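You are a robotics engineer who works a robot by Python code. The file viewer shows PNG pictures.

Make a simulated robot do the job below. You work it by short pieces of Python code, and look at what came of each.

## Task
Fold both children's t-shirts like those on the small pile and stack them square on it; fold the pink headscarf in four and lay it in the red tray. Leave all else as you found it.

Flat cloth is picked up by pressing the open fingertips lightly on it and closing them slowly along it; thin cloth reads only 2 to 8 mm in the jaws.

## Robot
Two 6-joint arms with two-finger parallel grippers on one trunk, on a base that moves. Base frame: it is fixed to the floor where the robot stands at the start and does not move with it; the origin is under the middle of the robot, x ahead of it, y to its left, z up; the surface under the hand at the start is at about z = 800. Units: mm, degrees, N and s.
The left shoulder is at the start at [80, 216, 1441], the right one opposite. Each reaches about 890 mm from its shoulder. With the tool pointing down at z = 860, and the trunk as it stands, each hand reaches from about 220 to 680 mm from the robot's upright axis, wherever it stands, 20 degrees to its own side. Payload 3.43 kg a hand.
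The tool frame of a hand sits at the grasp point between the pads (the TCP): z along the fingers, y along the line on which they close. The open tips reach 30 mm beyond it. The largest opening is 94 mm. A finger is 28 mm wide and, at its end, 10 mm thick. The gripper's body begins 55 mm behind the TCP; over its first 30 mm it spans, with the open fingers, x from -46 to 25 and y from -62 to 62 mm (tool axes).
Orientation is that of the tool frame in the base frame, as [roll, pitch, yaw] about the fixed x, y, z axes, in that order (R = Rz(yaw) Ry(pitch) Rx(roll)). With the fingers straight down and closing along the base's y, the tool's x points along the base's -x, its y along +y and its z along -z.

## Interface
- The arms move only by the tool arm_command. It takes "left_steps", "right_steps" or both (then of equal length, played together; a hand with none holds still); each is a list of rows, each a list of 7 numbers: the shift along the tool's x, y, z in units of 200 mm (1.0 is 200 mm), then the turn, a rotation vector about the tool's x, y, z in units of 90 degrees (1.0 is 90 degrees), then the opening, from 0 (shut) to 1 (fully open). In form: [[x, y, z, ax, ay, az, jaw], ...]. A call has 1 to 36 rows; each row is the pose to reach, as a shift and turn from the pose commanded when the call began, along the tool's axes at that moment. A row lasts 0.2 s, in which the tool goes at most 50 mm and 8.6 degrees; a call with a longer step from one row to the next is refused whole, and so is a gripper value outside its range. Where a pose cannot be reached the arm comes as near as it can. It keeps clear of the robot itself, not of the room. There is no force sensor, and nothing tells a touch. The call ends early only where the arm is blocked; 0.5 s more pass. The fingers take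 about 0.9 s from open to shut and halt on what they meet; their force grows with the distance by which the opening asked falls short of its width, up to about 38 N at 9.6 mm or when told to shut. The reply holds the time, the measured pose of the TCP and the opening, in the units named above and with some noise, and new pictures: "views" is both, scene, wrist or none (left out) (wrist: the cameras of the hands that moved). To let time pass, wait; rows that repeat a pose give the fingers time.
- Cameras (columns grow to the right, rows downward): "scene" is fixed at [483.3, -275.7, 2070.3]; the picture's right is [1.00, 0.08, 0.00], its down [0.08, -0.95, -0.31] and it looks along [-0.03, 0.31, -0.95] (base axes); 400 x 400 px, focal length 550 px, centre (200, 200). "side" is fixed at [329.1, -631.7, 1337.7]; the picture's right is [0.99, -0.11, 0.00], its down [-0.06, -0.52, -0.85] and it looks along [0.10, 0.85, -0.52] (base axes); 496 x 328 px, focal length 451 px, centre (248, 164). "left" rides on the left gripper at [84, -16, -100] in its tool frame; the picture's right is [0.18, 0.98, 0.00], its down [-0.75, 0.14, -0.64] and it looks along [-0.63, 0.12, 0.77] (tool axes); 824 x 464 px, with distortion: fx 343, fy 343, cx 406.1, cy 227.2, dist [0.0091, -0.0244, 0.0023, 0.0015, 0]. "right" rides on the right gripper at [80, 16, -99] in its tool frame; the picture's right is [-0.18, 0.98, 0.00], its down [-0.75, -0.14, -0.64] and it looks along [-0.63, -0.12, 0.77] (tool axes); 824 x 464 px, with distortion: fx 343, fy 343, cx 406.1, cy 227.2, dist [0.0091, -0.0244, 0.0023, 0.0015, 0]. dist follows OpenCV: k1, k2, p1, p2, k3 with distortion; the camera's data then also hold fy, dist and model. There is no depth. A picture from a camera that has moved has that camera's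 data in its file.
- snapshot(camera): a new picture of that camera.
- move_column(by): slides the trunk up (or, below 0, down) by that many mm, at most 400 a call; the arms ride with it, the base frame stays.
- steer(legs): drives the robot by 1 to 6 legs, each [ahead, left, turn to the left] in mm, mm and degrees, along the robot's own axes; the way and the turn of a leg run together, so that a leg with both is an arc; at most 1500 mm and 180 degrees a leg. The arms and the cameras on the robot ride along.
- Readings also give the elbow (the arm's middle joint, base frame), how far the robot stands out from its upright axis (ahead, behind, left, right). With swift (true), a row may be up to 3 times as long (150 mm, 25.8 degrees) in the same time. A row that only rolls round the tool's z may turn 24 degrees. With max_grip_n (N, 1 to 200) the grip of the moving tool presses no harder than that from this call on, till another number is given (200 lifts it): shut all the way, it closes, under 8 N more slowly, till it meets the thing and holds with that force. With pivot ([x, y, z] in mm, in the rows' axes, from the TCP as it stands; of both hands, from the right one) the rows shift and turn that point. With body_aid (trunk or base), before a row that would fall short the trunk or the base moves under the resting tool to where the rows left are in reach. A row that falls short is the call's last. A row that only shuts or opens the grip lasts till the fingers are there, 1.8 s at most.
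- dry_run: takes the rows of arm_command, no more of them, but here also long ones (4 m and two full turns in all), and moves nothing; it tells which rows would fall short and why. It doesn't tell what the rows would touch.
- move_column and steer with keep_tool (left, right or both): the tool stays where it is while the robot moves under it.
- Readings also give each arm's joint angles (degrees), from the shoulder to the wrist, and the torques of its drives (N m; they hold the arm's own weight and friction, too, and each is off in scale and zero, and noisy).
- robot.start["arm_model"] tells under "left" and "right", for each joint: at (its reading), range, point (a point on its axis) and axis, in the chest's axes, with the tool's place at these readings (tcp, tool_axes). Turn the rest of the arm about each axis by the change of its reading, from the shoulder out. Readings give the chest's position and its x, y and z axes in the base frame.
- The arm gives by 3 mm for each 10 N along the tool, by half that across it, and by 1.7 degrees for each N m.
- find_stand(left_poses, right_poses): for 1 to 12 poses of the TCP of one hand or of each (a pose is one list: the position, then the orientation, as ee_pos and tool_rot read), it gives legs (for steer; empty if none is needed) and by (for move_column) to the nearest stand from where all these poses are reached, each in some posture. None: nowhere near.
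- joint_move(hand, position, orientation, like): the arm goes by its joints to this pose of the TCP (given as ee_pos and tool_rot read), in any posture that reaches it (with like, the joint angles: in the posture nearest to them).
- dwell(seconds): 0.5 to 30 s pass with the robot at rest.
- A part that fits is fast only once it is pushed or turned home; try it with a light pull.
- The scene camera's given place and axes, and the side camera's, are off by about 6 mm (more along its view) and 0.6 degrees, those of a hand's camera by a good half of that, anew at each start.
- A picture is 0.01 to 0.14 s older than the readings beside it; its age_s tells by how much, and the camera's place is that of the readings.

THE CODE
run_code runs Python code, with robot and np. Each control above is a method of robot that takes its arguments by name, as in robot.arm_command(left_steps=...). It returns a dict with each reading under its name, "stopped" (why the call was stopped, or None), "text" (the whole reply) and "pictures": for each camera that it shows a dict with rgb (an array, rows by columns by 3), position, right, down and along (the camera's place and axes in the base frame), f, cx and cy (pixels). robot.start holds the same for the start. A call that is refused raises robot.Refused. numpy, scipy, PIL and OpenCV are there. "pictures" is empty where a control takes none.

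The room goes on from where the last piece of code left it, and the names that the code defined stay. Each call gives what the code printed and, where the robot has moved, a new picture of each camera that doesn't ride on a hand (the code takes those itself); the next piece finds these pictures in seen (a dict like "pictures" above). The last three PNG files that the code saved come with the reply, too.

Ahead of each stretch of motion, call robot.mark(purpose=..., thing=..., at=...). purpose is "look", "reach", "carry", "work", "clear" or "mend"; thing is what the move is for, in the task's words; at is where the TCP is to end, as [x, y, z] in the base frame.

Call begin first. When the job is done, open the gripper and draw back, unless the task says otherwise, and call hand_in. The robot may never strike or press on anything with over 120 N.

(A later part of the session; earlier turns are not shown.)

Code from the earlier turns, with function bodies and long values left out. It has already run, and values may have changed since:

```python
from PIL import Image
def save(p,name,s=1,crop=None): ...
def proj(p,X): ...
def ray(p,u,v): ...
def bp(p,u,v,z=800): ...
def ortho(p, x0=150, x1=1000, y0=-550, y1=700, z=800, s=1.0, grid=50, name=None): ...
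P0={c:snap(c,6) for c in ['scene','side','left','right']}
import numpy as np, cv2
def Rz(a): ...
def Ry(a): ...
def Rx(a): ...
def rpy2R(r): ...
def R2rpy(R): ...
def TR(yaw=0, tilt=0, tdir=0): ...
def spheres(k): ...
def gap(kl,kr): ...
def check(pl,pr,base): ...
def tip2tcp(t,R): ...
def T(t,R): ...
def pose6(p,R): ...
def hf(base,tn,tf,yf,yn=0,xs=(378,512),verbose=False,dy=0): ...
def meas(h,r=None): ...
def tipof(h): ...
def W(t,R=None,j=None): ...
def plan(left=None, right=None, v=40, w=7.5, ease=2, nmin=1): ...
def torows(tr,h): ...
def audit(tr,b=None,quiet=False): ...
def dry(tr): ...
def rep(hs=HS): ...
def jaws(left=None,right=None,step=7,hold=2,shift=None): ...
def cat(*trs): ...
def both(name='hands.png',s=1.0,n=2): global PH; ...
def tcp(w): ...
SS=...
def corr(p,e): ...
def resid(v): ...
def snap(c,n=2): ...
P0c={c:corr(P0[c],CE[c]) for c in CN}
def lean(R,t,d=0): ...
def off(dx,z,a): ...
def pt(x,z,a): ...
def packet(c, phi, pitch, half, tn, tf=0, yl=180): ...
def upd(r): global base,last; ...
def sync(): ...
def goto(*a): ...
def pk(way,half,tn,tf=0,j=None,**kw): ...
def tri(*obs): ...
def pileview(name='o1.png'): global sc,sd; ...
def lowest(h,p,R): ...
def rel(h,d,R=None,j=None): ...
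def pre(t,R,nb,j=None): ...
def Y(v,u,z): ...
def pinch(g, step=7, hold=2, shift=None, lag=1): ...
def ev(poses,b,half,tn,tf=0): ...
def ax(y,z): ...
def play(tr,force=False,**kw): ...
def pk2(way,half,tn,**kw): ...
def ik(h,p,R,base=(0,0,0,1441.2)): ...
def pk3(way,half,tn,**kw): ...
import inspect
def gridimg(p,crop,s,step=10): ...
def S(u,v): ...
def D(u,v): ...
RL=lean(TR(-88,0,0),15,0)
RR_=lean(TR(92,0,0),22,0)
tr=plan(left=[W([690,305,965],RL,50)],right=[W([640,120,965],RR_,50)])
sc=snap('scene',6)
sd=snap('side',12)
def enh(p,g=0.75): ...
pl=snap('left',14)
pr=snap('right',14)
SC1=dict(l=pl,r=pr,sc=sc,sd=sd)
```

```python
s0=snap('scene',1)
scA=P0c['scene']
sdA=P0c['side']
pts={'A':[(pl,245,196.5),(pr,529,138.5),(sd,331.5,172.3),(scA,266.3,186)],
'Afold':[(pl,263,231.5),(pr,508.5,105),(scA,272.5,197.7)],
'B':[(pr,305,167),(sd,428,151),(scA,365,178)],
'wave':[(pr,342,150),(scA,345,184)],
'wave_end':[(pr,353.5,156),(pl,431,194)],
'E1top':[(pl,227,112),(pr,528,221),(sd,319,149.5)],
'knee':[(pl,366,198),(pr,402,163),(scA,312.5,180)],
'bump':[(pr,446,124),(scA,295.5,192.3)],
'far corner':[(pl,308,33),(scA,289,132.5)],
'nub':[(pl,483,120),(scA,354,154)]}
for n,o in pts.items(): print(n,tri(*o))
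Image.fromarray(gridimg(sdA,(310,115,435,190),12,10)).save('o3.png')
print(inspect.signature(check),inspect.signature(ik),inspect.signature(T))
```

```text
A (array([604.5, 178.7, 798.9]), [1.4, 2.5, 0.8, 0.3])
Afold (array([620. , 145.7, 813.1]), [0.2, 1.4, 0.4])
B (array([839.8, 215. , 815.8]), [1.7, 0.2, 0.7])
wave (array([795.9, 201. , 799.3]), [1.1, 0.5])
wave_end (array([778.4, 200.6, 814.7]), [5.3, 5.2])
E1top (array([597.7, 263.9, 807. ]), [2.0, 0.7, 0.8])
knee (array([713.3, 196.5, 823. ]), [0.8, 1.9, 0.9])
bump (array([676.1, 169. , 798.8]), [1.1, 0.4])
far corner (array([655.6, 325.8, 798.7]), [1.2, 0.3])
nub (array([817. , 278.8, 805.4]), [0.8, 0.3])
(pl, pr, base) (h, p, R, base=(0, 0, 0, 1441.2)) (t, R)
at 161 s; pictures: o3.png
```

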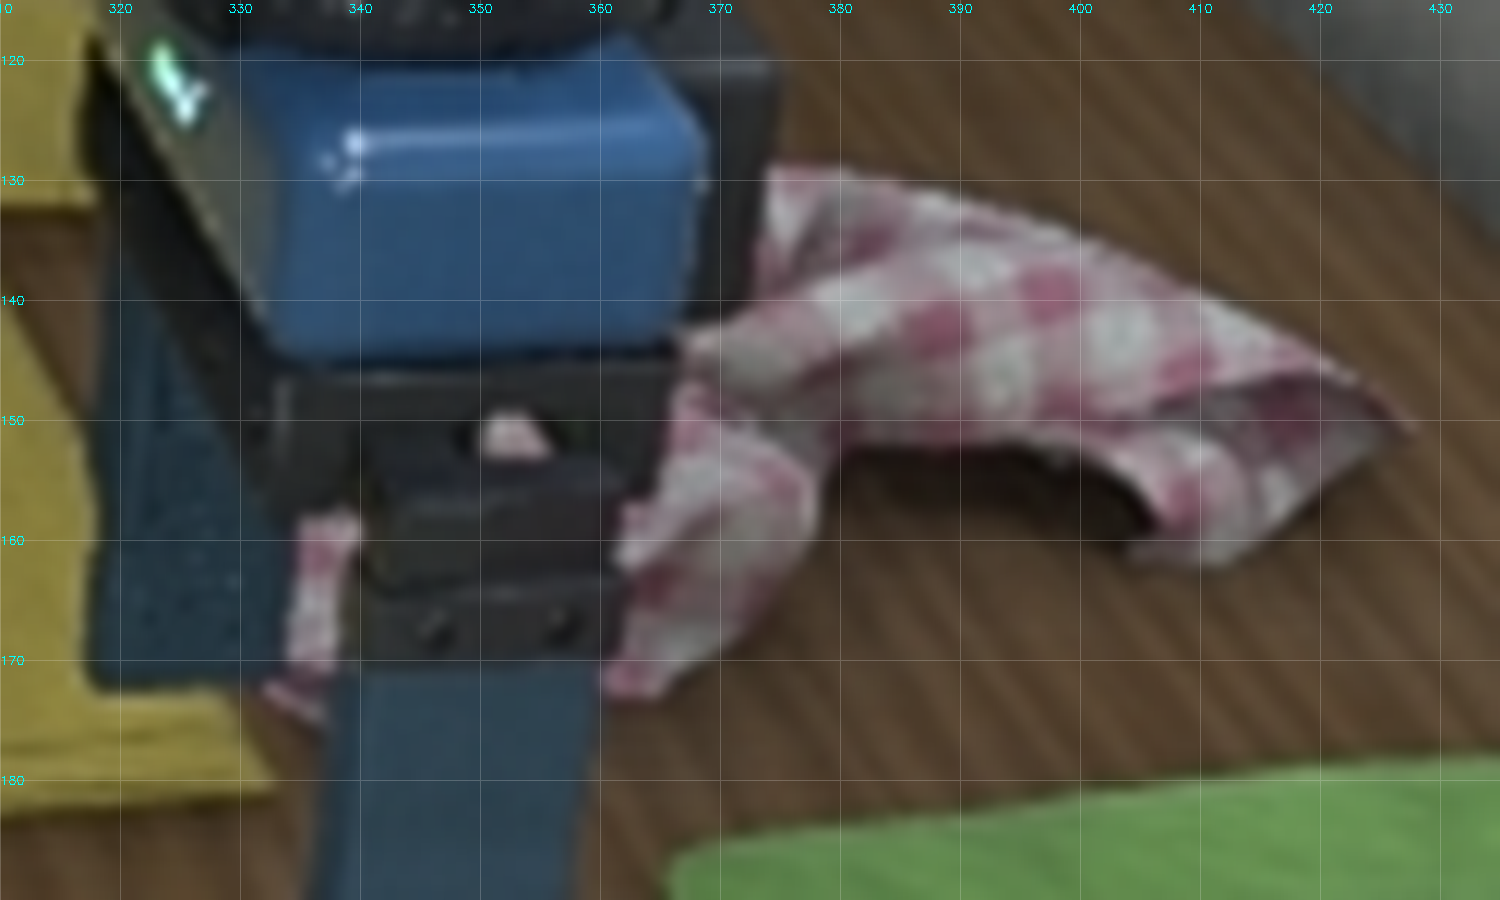

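```python
for yl in (-180,-195):
  for ln in (10,20,28):
    Rl=lean(TR(yl,0,0),ln,yl+180); Rr=TR(22,0,0)
    print(yl,ln,check(T([828,220,806],Rl),T([627,164,801.3],Rr),base), np.round(Rl[:,2],2),np.round(Rl[:,1],2))
print(ik('left',*T([828,220,806],lean(TR(-195,0,0),20,-15)),base))
print(last.keys() if hasattr(last,'keys') else last)
print(robot.start['arm_model']['left'])
```

```text
-180 10 (np.float64(-28.782552404924672), np.float64(-17.260532203137643), np.float64(38.1034496259183)) [ 0.17  0.   -0.98] [ 0. -1.  0.]
-180 20 (np.float64(-16.298752032939944), np.float64(-17.260532203137643), np.float64(19.431927897591272)) [ 0.34  0.   -0.94] [ 0. -1.  0.]
-180 28 (np.float64(-8.985761287710773), np.float64(-17.260532203137643), np.float64(4.176640776475914)) [ 0.47  0.   -0.88] [ 0. -1.  0.]
-195 10 (np.float64(-28.050935363321344), np.float64(-17.260532203137643), np.float64(45.14280059167338)) [ 0.17 -0.04 -0.98] [-0.26 -0.97 -0.  ]
-195 20 (np.float64(-14.805341419432239), np.float64(-17.260532203137643), np.float64(35.3359006489334)) [ 0.33 -0.09 -0.94] [-0.26 -0.97 -0.  ]
-195 28 (np.float64(-6.890748892967736), np.float64(-17.260532203137643), np.float64(28.743335092757803)) [ 0.45 -0.12 -0.88] [-0.26 -0.97 -0.  ]
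{'q': array([   1.61838813,   48.16736978,    0.        ,   12.5308341 ,
         -0.82932801,  -40.70818717, -177.88504341]), 'S': array([ 202.55218094,  403.9208813 , 1441.2       ]), 'E': array([ 485.25282483,  319.74294083, 1227.36141536]), 'W': array([ 750.36396896,  240.80251182, 1026.82776588]), 'p': array([818.08901731, 222.65563981, 834.19077862]), 'R': array([[ 9.07673371e-01, -2.58819045e-01,  3.30366090e-01],
       [-2.43210347e-01, -9.65925826e-01, -8.85213269e-02],
       [ 3.42020143e-01, -2.74039073e-17, -9.39692621e-01]]), 'mg': np.float64(-14.805341419432239), 'slack': np.float64(-21.610682838864477), 'F': array([[ 0.4690573 ,  0.28538079, -0.83578888],
       [-0.13966815,  0.95841421,  0.24886744],
       [ 0.87205393,  0.        ,  0.48940979]]), 'h': 'left'}
dict_keys(['stopped', 'text', 'clock', 'left_ee_pos', 'left_tool_rot', 'left_opening', 'left_joint angles', 'left_joint torques', 'left_elbow', 'right_ee_pos', 'right_tool_rot', 'right_opening', 'right_joint angles', 'right_joint torques', 'right_elbow', "left joints allow a turn about the tool's z of", "right joints allow a turn about the tool's z of", 'trunk travel left (down, up)', 'robot x, y, heading', 'stands out', 'chest position', 'chest axes', 'pictures'])
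{'at': [26.12, 12.82, 0.0, 101.02, -0.03, -113.8, -26.09], 'range': [[-107.0, 107.0], [-66.0, 124.0], [0.0, 0.0], [2.0, 147.0], [-164.0, 164.0], [-115.0, 115.0], [-172.0, 172.0]], 'point': [[79.6, 215.5, 102.1], [79.7, 215.5, 0.2], [101.4, 226.2, -105.8], [184.4, 266.8, -344.9], [281.2, 314.4, -337.7], [458.6, 401.3, -250.4], [458.6, 401.4, -320.4]], 'axis': [[-0.0002, -0.0001, 1.0], [0.4403, -0.8979, 0.0], [0.0, 0.0, 0.0], [0.4403, -0.8979, 0.0], [-0.8212, -0.4027, -0.4043], [0.4405, -0.8978, -0.0004], [-0.0007, -0.0008, 1.0]], 'slides': [False, False, False, False, False, False, False], 'tcp': [458.7, 401.5, -455.4], 'tool_axes': [[-1.0, -0.0007, -0.0007], [-0.0007, 1.0, 0.0008], [0.0007, 0.0008, -1.0]]}
at 161 s; pictures: none, as the robot has not moved
```

```python
Rr=TR(22,0,0)
r_=ik('right',*T([627,164,801.3],Rr),base);print(np.round(r_['q'],1),r_['mg'],r_['slack'])
print(robot.start['arm_model']['right']['range'])
print(last['left_joint angles'],last['right_joint angles'],last['stands out'],last['trunk travel left (down, up)'])
for hd in (-18.2,-10,0):
  for zc in (1441,1380,1320,1260):
    b=(60,224,hd,zc);o=[]
    for yl,ln in ((-180,20),(-190,15),(-170,20)):
        Rl=lean(TR(yl,0,0),ln,yl+180)
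        o.append(np.round(check(T([828,220,806],Rl),T([627,164,801.3],Rr),b)))
    print(hd,zc,*o,np.round(ik('left',*T([828,220,806],lean(TR(-180,0,0),20,0)),b)['q']))
```

```text
[-35.1  49.4   0.   12.5  -0.  -61.9  -5.1] -17.260532203137643 -26.521064406275286
[[-107.0, 107.0], [-66.0, 124.0], [0.0, 0.0], [2.0, 147.0], [-164.0, 164.0], [-115.0, 115.0], [-172.0, 172.0]]
[5.1, 15.0, 0.0, 98.2, -3.3, -98.2, -75.9] [-32.8, 24.8, 0.0, 81.7, -5.6, -85.5, -77.8] [620.0, 350.0, 360.0, 320.0] [-773.0, 67.0]
-18.2 1441 [-16. -17.  19.] [-21. -17.  35.] [-18. -17.  10.] [  -0.   48.    0.   13.   -9.  -42. -155.]
-18.2 1380 [ 1. -1. 12.] [-5. -1. 32.] [-2. -1.  3.] [  -0.   44.    0.   32.   -8.  -57. -158.]
-18.2 1320 [12. 14. 11.] [-1. 14. 24.] [13. 14.  0.] [  -0.   39.    0.   52.   -7.  -71. -160.]
-18.2 1260 [10. 14. 14.] [-1. 14. 26.] [22. 14.  3.] [  -0.   39.    0.   63.   -6.  -82. -162.]
-10 1441 [-29.  -4.  20.] [-34.  -4.  35.] [-32.  -4.  10.] [ -10.   50.    0.   13.  -10.  -44. -155.]
-10 1380 [-13.  13.  17.] [-18.  13.  33.] [-15.  13.   7.] [ -10.   54.    0.   13.   -9.  -48. -156.]
-10 1320 [ 1. 19. 12.] [-5. 19. 30.] [-1. 19.  2.] [ -10.   49.    0.   33.   -7.  -63. -158.]
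-10 1260 [12.  9. 14.] [ 0.  9. 26.] [10.  9.  3.] [ -10.   46.    0.   49.   -7.  -76. -160.]
0 1441 [-46.  12.  19.] [-51.  12.  35.] [-48.  12.   9.] [ -20.   51.    0.   13.   -9.  -45. -155.]
0 1380 [-30.  25.  17.] [-36.  25.  32.] [-33.  25.   7.] [ -20.   55.    0.   13.   -9.  -49. -155.]
0 1320 [-17.  14.  15.] [-23.  14.  30.] [-19.  14.   4.] [ -20.   60.    0.   13.   -8.  -54. -156.]
0 1260 [-5.  4. 14.] [-12.   4.  28.] [-8.  4.  3.] [ -20.   64.    0.   13.   -8.  -58. -157.]
at 161 s; pictures: none, as the robot has not moved
```

```python
RB=lean(TR(-186,0,0),18,-6);RA=TR(22,0,0)
gB=np.array([828,220,806.]);gA=np.array([627,164,801.3])
print(check(T(gB,RB),T(gA,RA),(60,224,-18.2,1316)))
robot.mark(purpose='reach',thing='pink headscarf',at=[819,221,835])
tr=plan(left=[W(gB+[-4,0,165],RB,60)],right=[W(gA+[0,0,165],RA,42)])
audit(tr);print(dry(tr))
play(tr)
pl=snap('left',4);pr=snap('right',4)
im=np.vstack([enh(pl)['rgb'],enh(pr)['rgb']]);save(im,'o2.png',1.6)
```

```text
(np.float64(4.233248068754591), np.float64(14.453893604489792), np.float64(18.407721280666017))
rows 16 margins L,R,gap [ 4. 16. 20.] at [15 15 15]
every row is in reach
{'stopped': None, 'text': 'every row is in reach', 'every row is in reach': '', 'pictures': {}}
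left tip [824.2 220.3 970.5] err [ 0.2  0.3 -0.5] rot 0.2 open 59.7 tq [0.44, 20.91, -0.61, 6.83, -0.02, 0.42, -0.08]
right tip [626.8 164.7 965.3] err [-0.3  0.8 -1. ] rot 0.2 open 41.7 tq [-0.15, 15.17, -0.11, 6.07, -0.08, 0.0, -0.13]
t 164.6 base (59.7, 224.0, -18.2, 1441.0)
at 165 s; pictures: scene, side, o2.png
```

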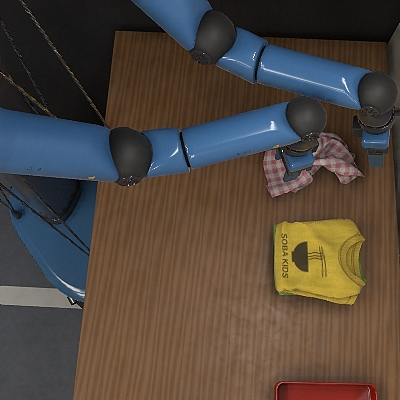

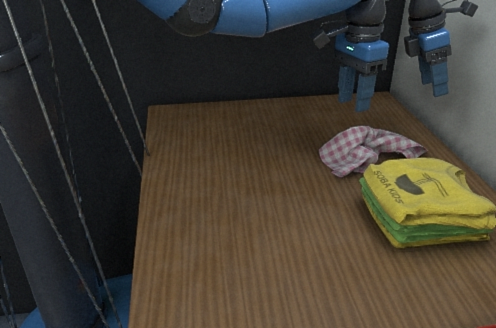

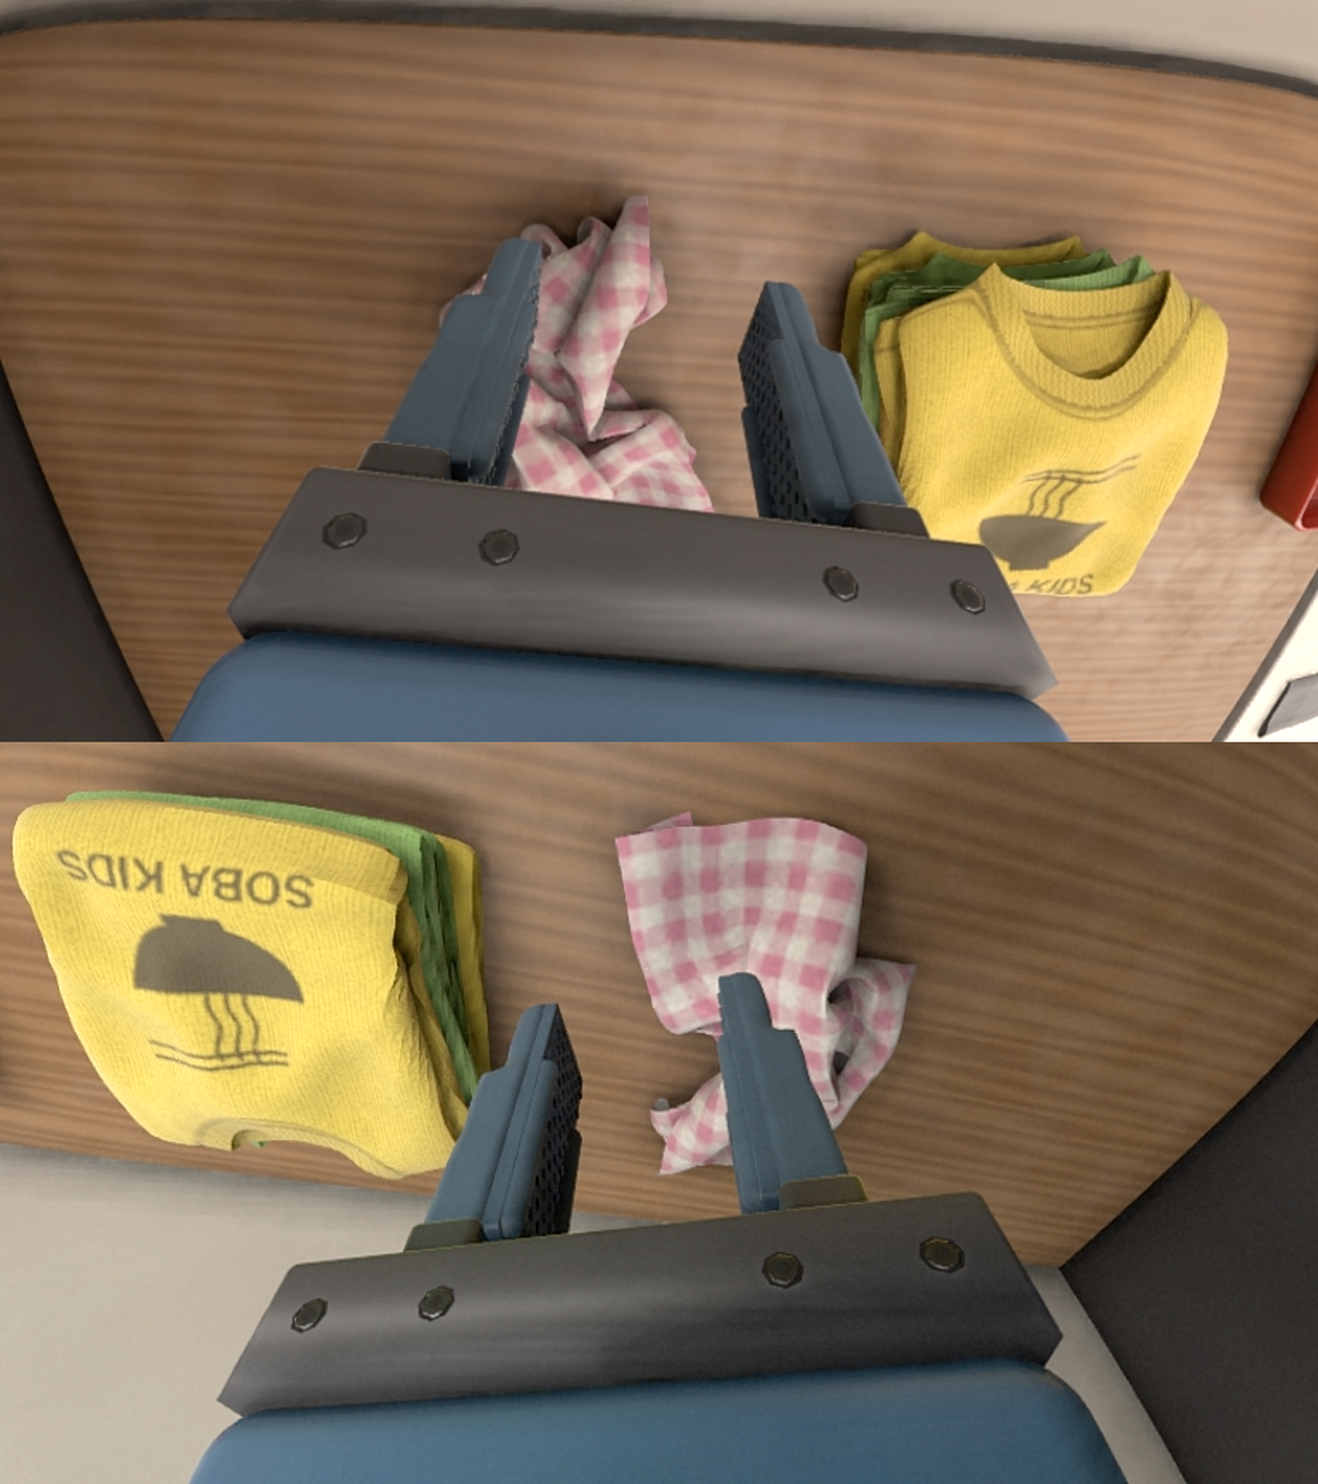

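```python
pl=snap('left',14);pr=snap('right',14)
SC2=dict(l=pl,r=pr)
Image.fromarray(gridimg(enh(pl),(300,105,450,300),7,10)).save('o1.png')
Image.fromarray(gridimg(enh(pr),(370,30,590,280),5.2,20)).save('o2.png')
```

```text
at 165 s; pictures: o1.png, o2.png
```

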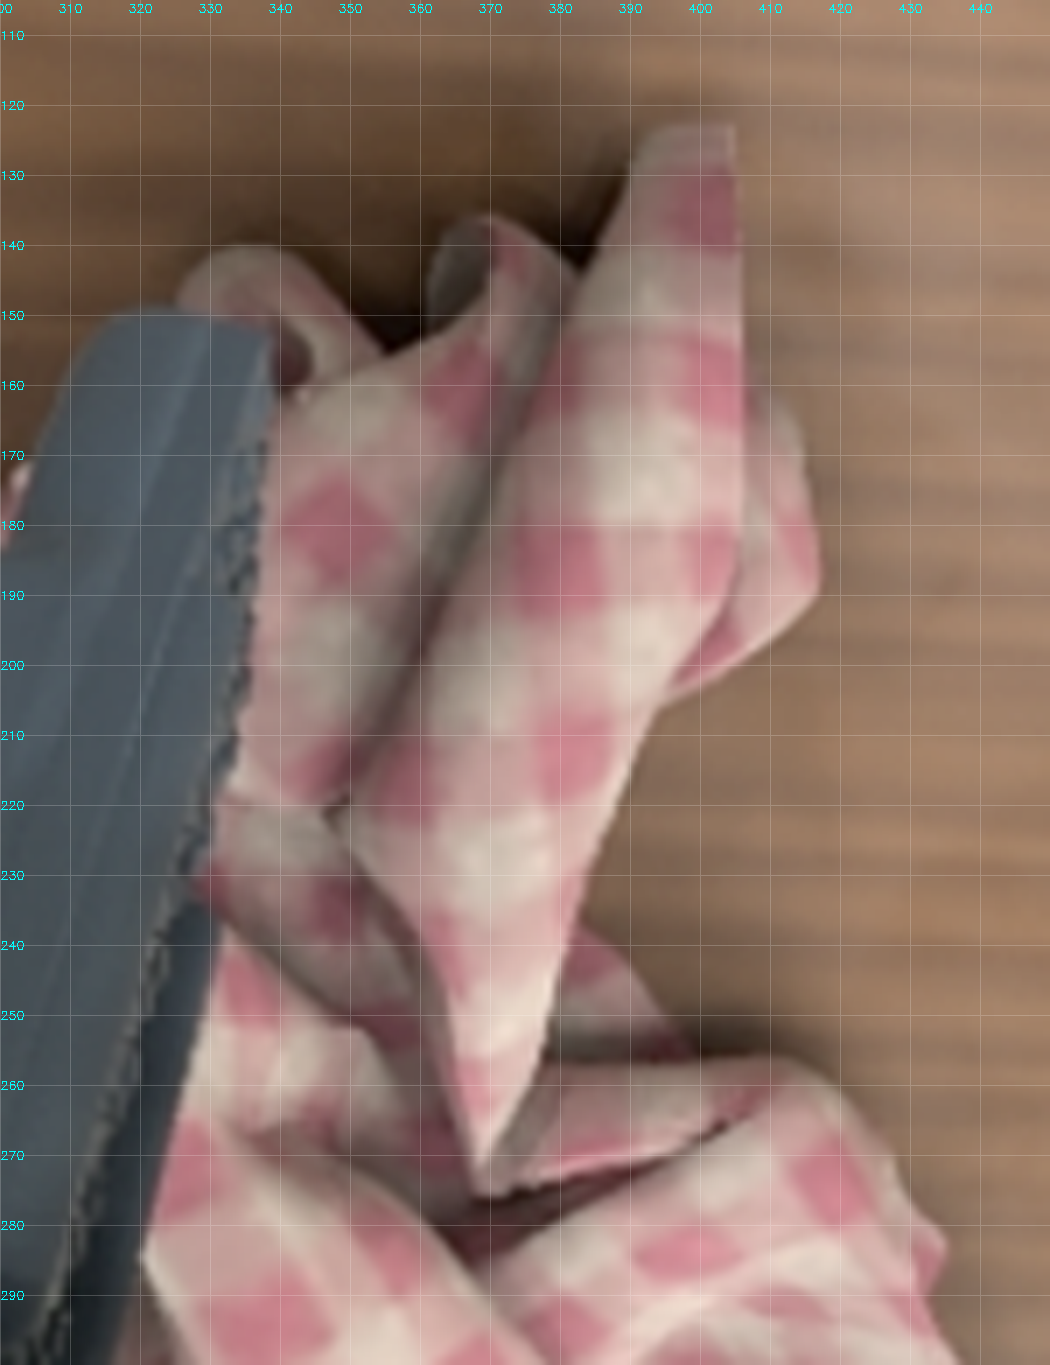

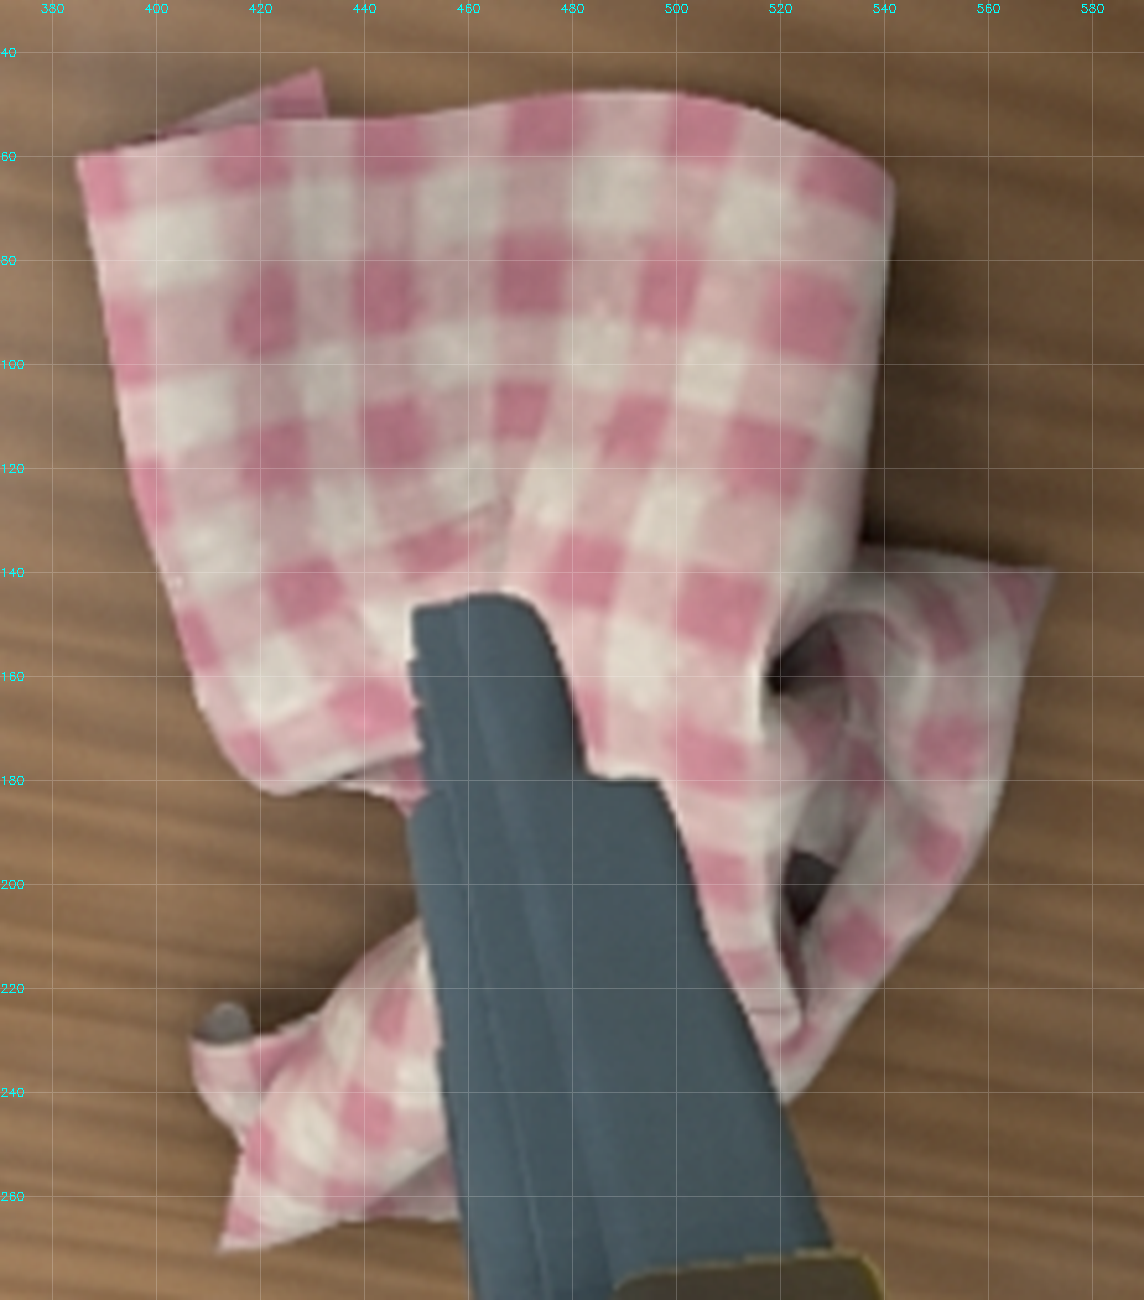

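```python
def overlay(p,g,R,j,crop,s,col=(0,255,0)):
    a=gridimg(enh(p),crop,s,20)
    for sg in (1,-1):
        q=np.array([g+R@np.array([x,sg*(j/2+y),0]) for x,y in((-14,0),(14,0),(14,10),(-14,10))])
        uv=(proj(p,q)-np.array(crop[:2])+0.5)*s
        cv2.polylines(a,[uv.astype(np.int32)],True,col,1)
    q=np.array([g+R@np.array([x,0,0]) for x in(-14,14)]);uv=(proj(p,q)-np.array(crop[:2])+0.5)*s
    cv2.polylines(a,[uv.astype(np.int32)],False,(255,255,0),1)
    return a
print(tri((pl,405,123),(pr,412.5,270),(SC1['r'],305,167)), tri((pr,431,43.5),(SC1['r'],529,138.5)), tri((pr,385,60),(SC1['r'],508.5,105)))
a=overlay(pl,gB,RB,60,(300,90,480,250),5);b=overlay(pr,gA,RA,42,(330,20,510,180),5)
Image.fromarray(np.hstack([a,b])).save('o1.png')
```

```text
(array([840.4, 215.7, 816. ]), [2.7, 0.8, 1.2]) (array([603.7, 179.7, 801.4]), [0.4, 0.4]) (array([619.7, 147.2, 812. ]), [0.5, 0.4])
at 165 s; pictures: o1.png
```

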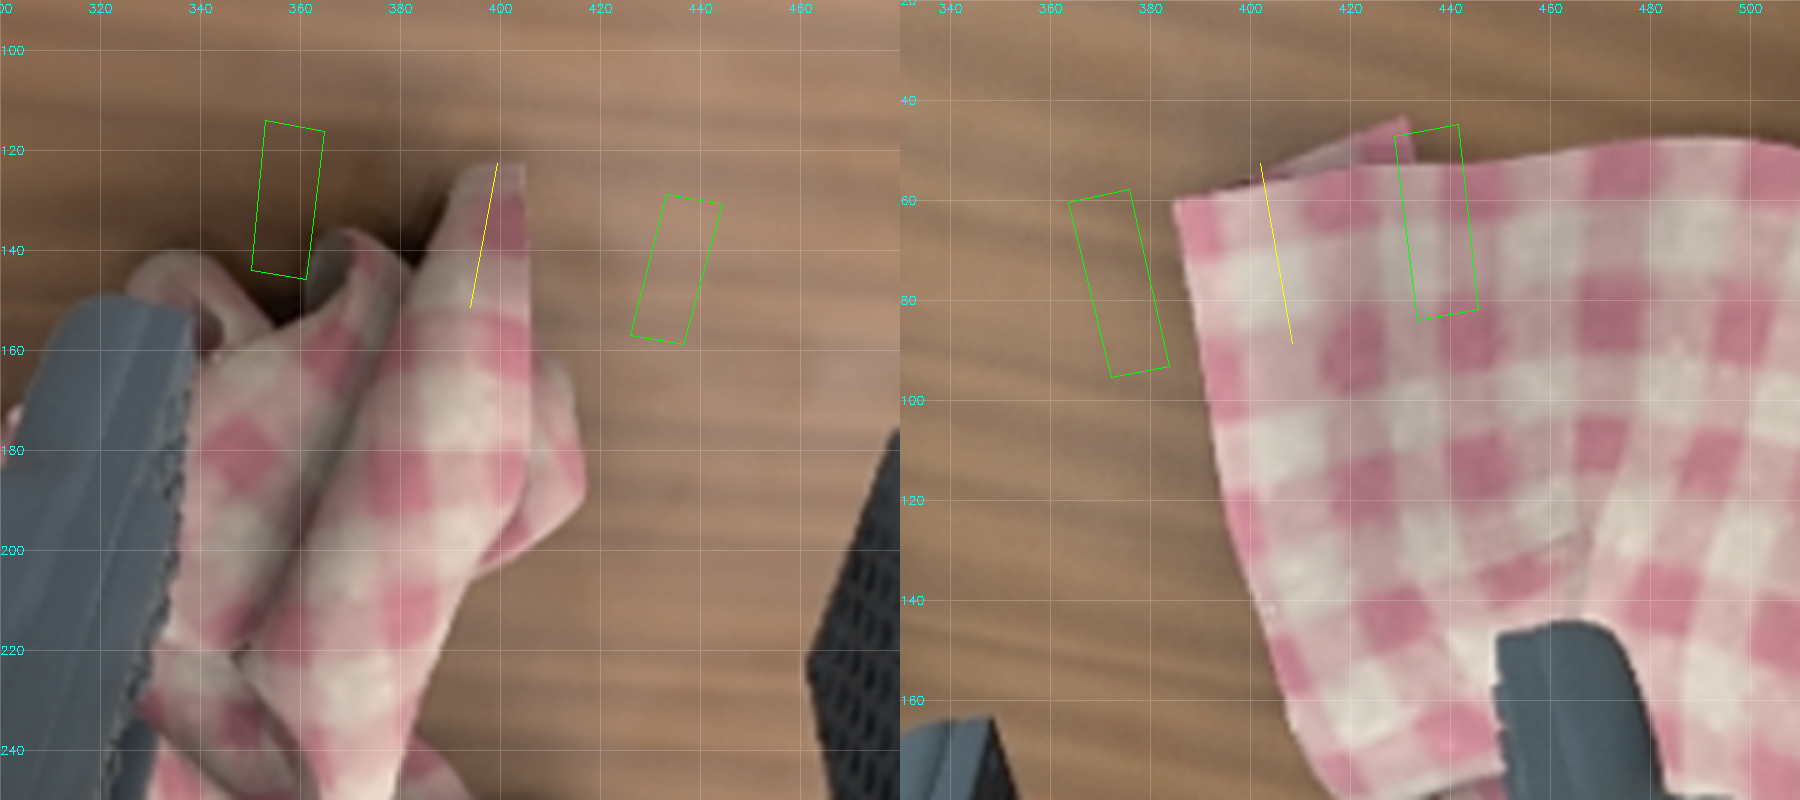

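```python
gB=np.array([833.5,216,806.5])
robot.mark(purpose='reach',thing='pink headscarf',at=[824,217,835])
r=robot.move_column(by=-125);upd(r);sync();print(base,tipof('left'),tipof('right'))
tr=plan(left=[W(gB+[0,0,22],RB,33),W(gB,RB,33)],right=[W(gA+[0,0,22],RA,42),W(gA,RA,42)],v=12)
audit(tr);play(tr)
pl=snap('left',4);pr=snap('right',4)
im=np.vstack([enh(pl)['rgb'],enh(pr)['rgb']]);save(im,'o2.png',1.6)
```

```text
(59.5, 223.9, -18.2, 1316.6) [824.31972501 220.43096785 846.36830451] [626.4 164.5 840.8]
rows 6 margins L,R,gap [ 4. 14. 16.] at [0 5 5]
left tip [833.6 215.9 805.7] err [ 0.1 -0.1 -0.8] rot 0.3 open 32.7 tq [-0.36, 21.42, -0.7, 6.99, -0.1, 0.51, -0.05]
right tip [627.5 164.1 802. ] err [0.4 0.1 0.7] rot 0.2 open 41.7 tq [0.02, 13.84, -0.01, 5.57, -0.02, -0.18, -0.07]
t 168.3 base (59.7, 223.9, -18.2, 1316.6)
at 168 s; pictures: scene, side, o2.png
```

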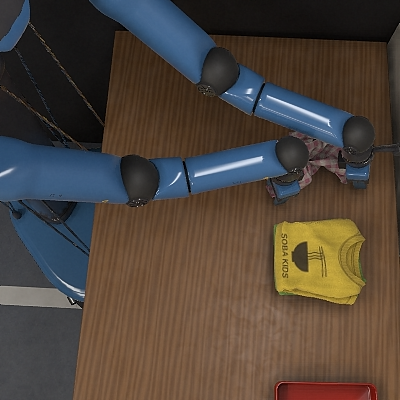

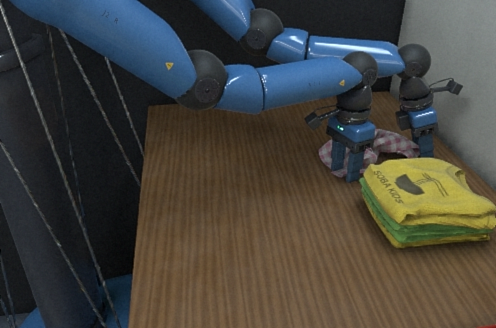

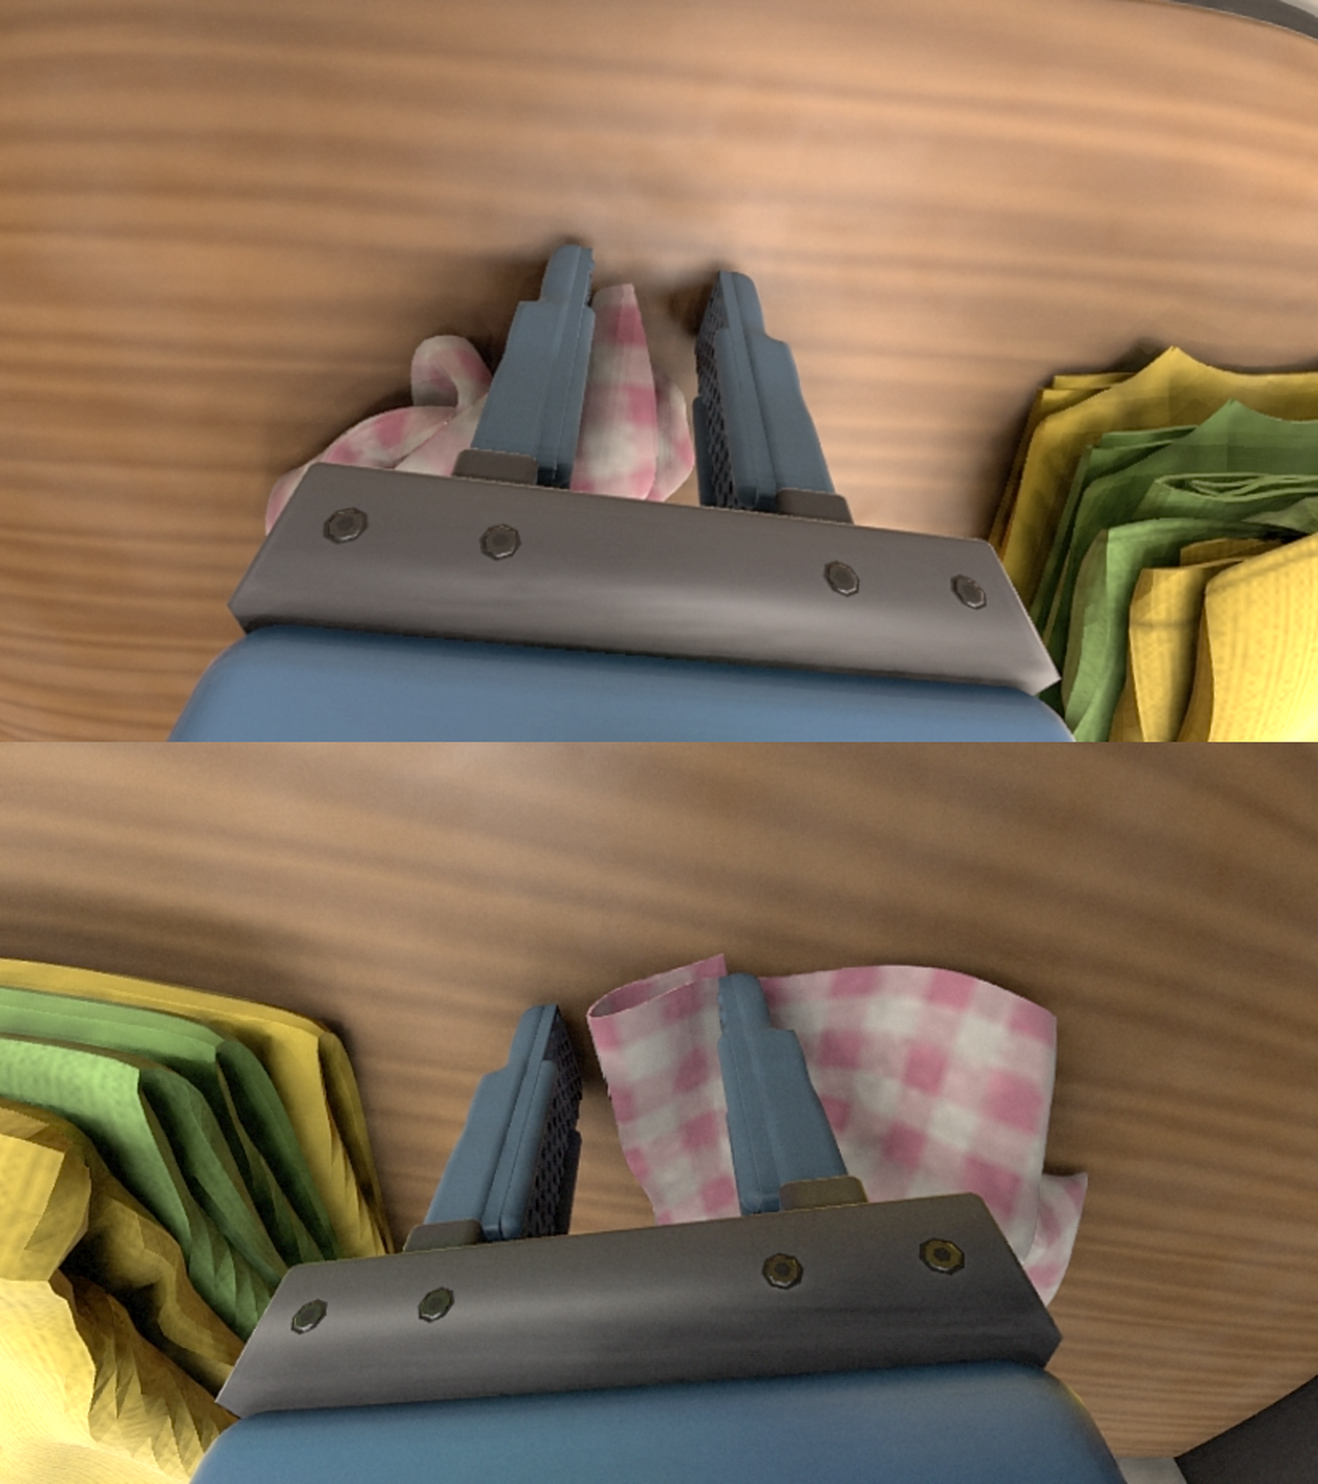

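```python
robot.mark(purpose='reach',thing='pink headscarf',at=[822,219,835])
tr=pinch(['left','right'],step=7,hold=2,shift={'left':[-3,1,0],'right':[-0.5,1.2,0]})
play(tr)
robot.mark(purpose='work',thing='pink headscarf',at=[720,200,930])
tr=plan(left=[rel('left',[-8,6,85])],right=[rel('right',[-12,-4,90])],v=25)
audit(tr);play(tr)
pl=snap('left',4);pr=snap('right',4);sd=snap('side',4)
im=np.vstack([enh(pl)['rgb'],enh(pr)['rgb']]);save(im,'o2.png',1.6)
save(sd,'o1.png',6,(280,60,460,200))
```

```text
left tip [829.7 217.5 805.9] err [-0.8  0.5 -0.6] rot 0.2 open 6.0 tq [-0.14, 20.71, -0.64, 6.72, -0.02, 0.39, -0.05]
right tip [627.3 164.9 802.5] err [ 0.8 -0.3  1.2] rot 0.0 open 12.3 tq [-0.24, 13.68, -0.29, 4.92, -0.08, 0.07, -0.1]
t 171.7 base (59.2, 223.9, -18.2, 1316.6)
rows 6 margins L,R,gap [ 3.  6. 17.] at [5 5 0]
left tip [822.1 223.  891.1] err [-0.4  0.  -0.4] rot 0.3 open 6.0 tq [-0.3, 20.78, -0.58, 6.81, -0.08, 0.48, -0.04]
right tip [615.  161.6 891.1] err [ 0.5  0.5 -0.2] rot 0.1 open 12.0 tq [-0.54, 14.77, 0.08, 5.79, -0.05, 0.1, -0.05]
t 173.4 base (59.7, 223.9, -18.2, 1316.6)
at 174 s; pictures: scene, side, o2.png, o1.png
```

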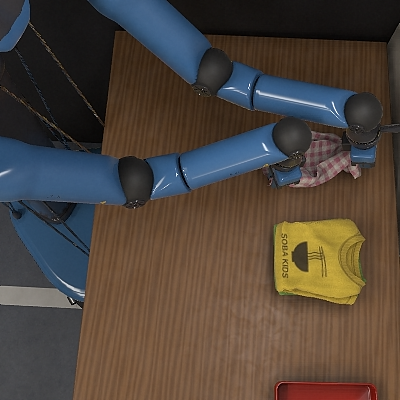

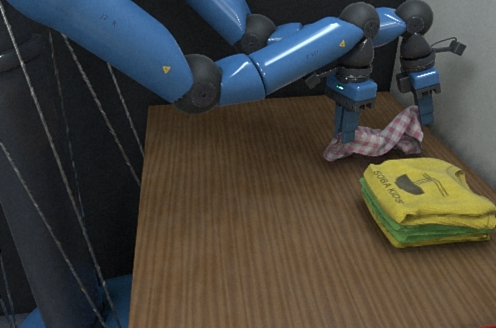

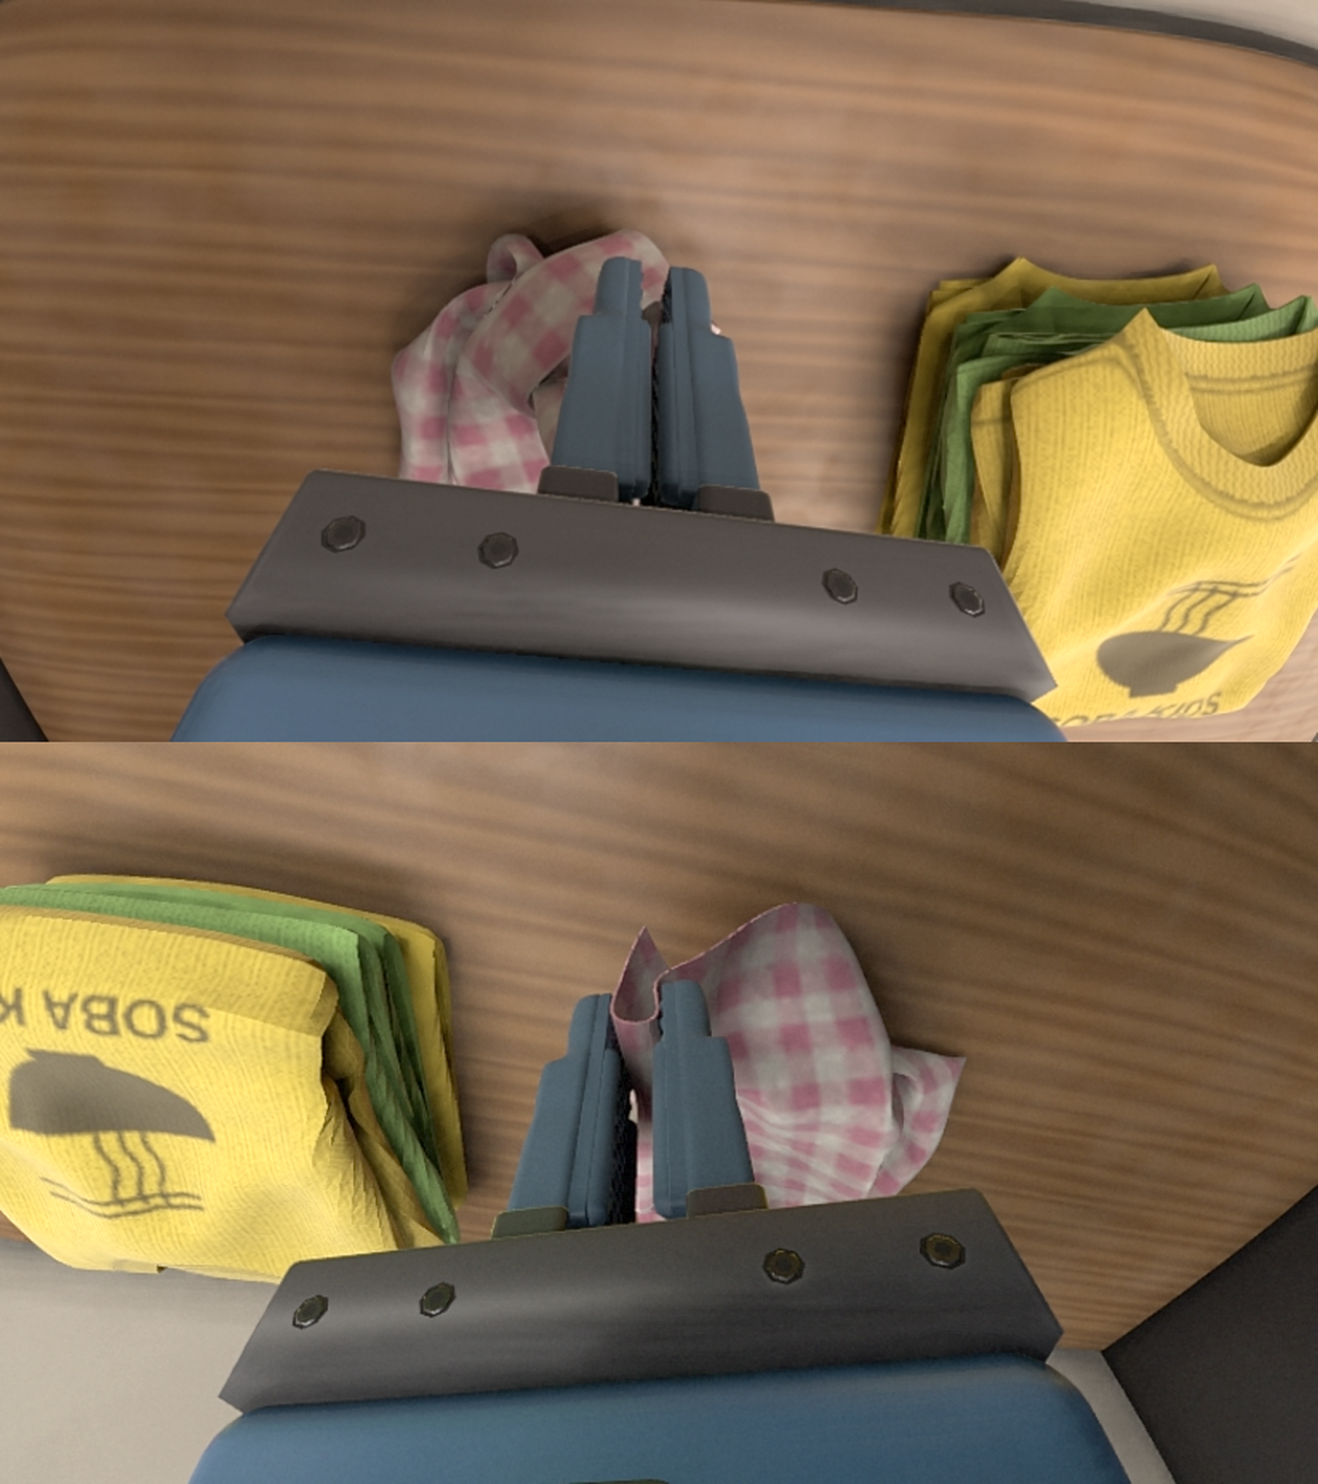

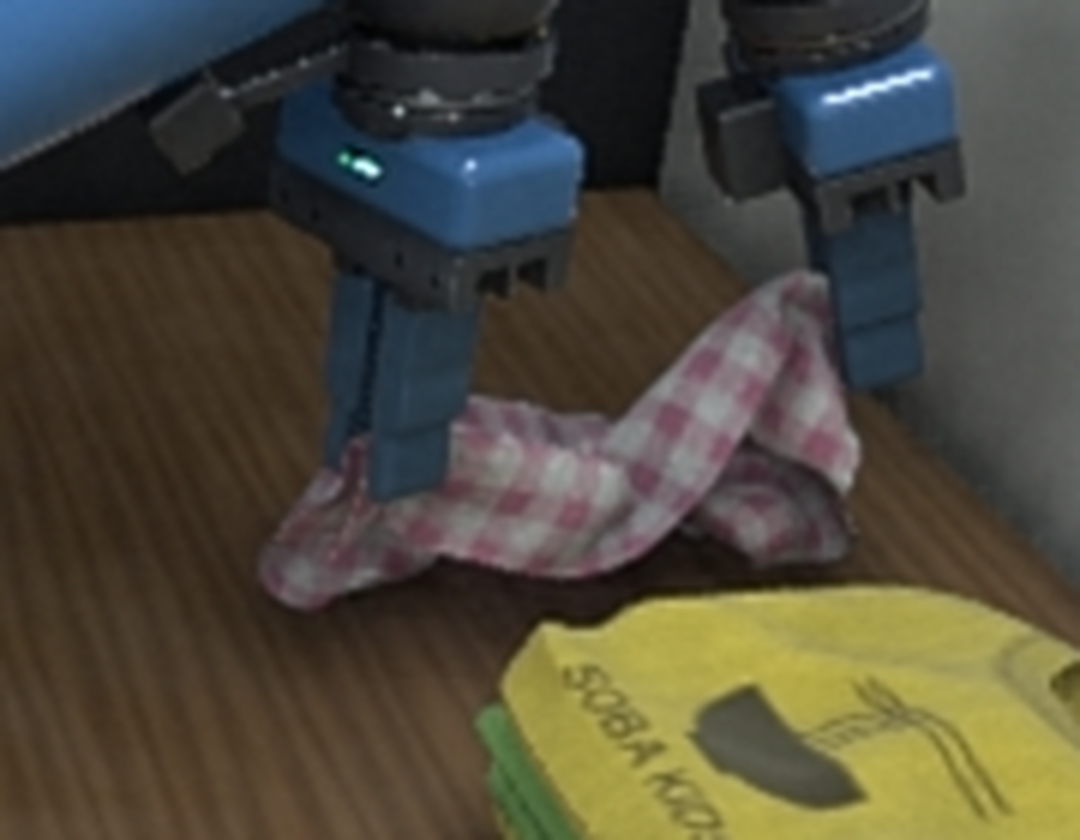

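```python
b2=(59.6,223.9,-18.2,1500)
RL=lean(TR(-92,0,0),30,0);RR_=lean(TR(88,0,0),30,0)
for x in (560,600,640):
  for z in (1120,1180):
    print(x,z,np.round(check(T([x,410,z],RL),T([x,150,z],RR_),b2)))
robot.mark(purpose='work',thing='pink headscarf',at=[600,280,1150])
r=robot.move_column(by=184);upd(r);sync();print(base,tipof('left'),tipof('right'))
RLm=lean(TR(-140,0,0),24,0);RRm=lean(TR(55,0,0),15,0)
tr=plan(left=[W([750,330,1100],RLm),W([620,415,1130],RL)],right=[W([590,160,1100],RRm),W([610,155,1130],RR_)])
audit(tr);print(dry(tr)['text'])
```

```text
560 1120 [  6.  16. 160.]
560 1180 [ -2.   6. 160.]
600 1120 [ 12.  19. 160.]
600 1180 [ -0.  10. 160.]
640 1120 [ 13.  22. 160.]
640 1180 [  2.  13. 160.]
(59.9, 223.8, -18.2, 1500.5) [ 822.01972501  223.13096785 1074.06830451] [ 614.8  161.2 1074.2]
rows 15 margins L,R,gap [ 5.  6. 23.] at [0 2 0]
every row is in reach
every row is in reach
at 177 s; pictures: scene, side
```

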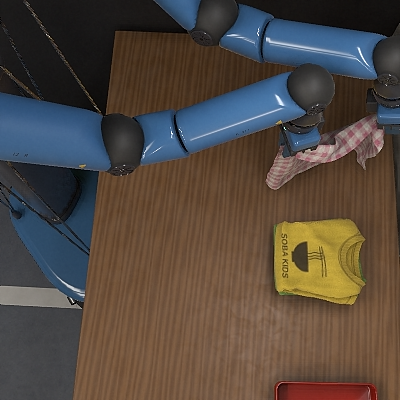

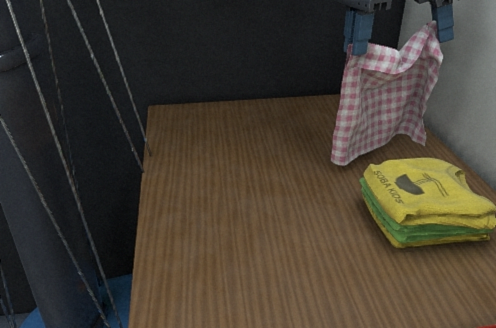

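```python
sd=snap('side',12);sc=snap('scene',8);pl=snap('left',6);pr=snap('right',6)
Image.fromarray(gridimg(enh(sd),(315,0,470,180),7,10)).save('o1.png')
Image.fromarray(gridimg(enh(sc),(250,95,400,205),8,10)).save('o3.png')
im=np.vstack([enh(pl)['rgb'],enh(pr)['rgb']]);save(im,'o2.png',1.6)
```

```text
at 180 s; pictures: o1.png, o3.png, o2.png
```

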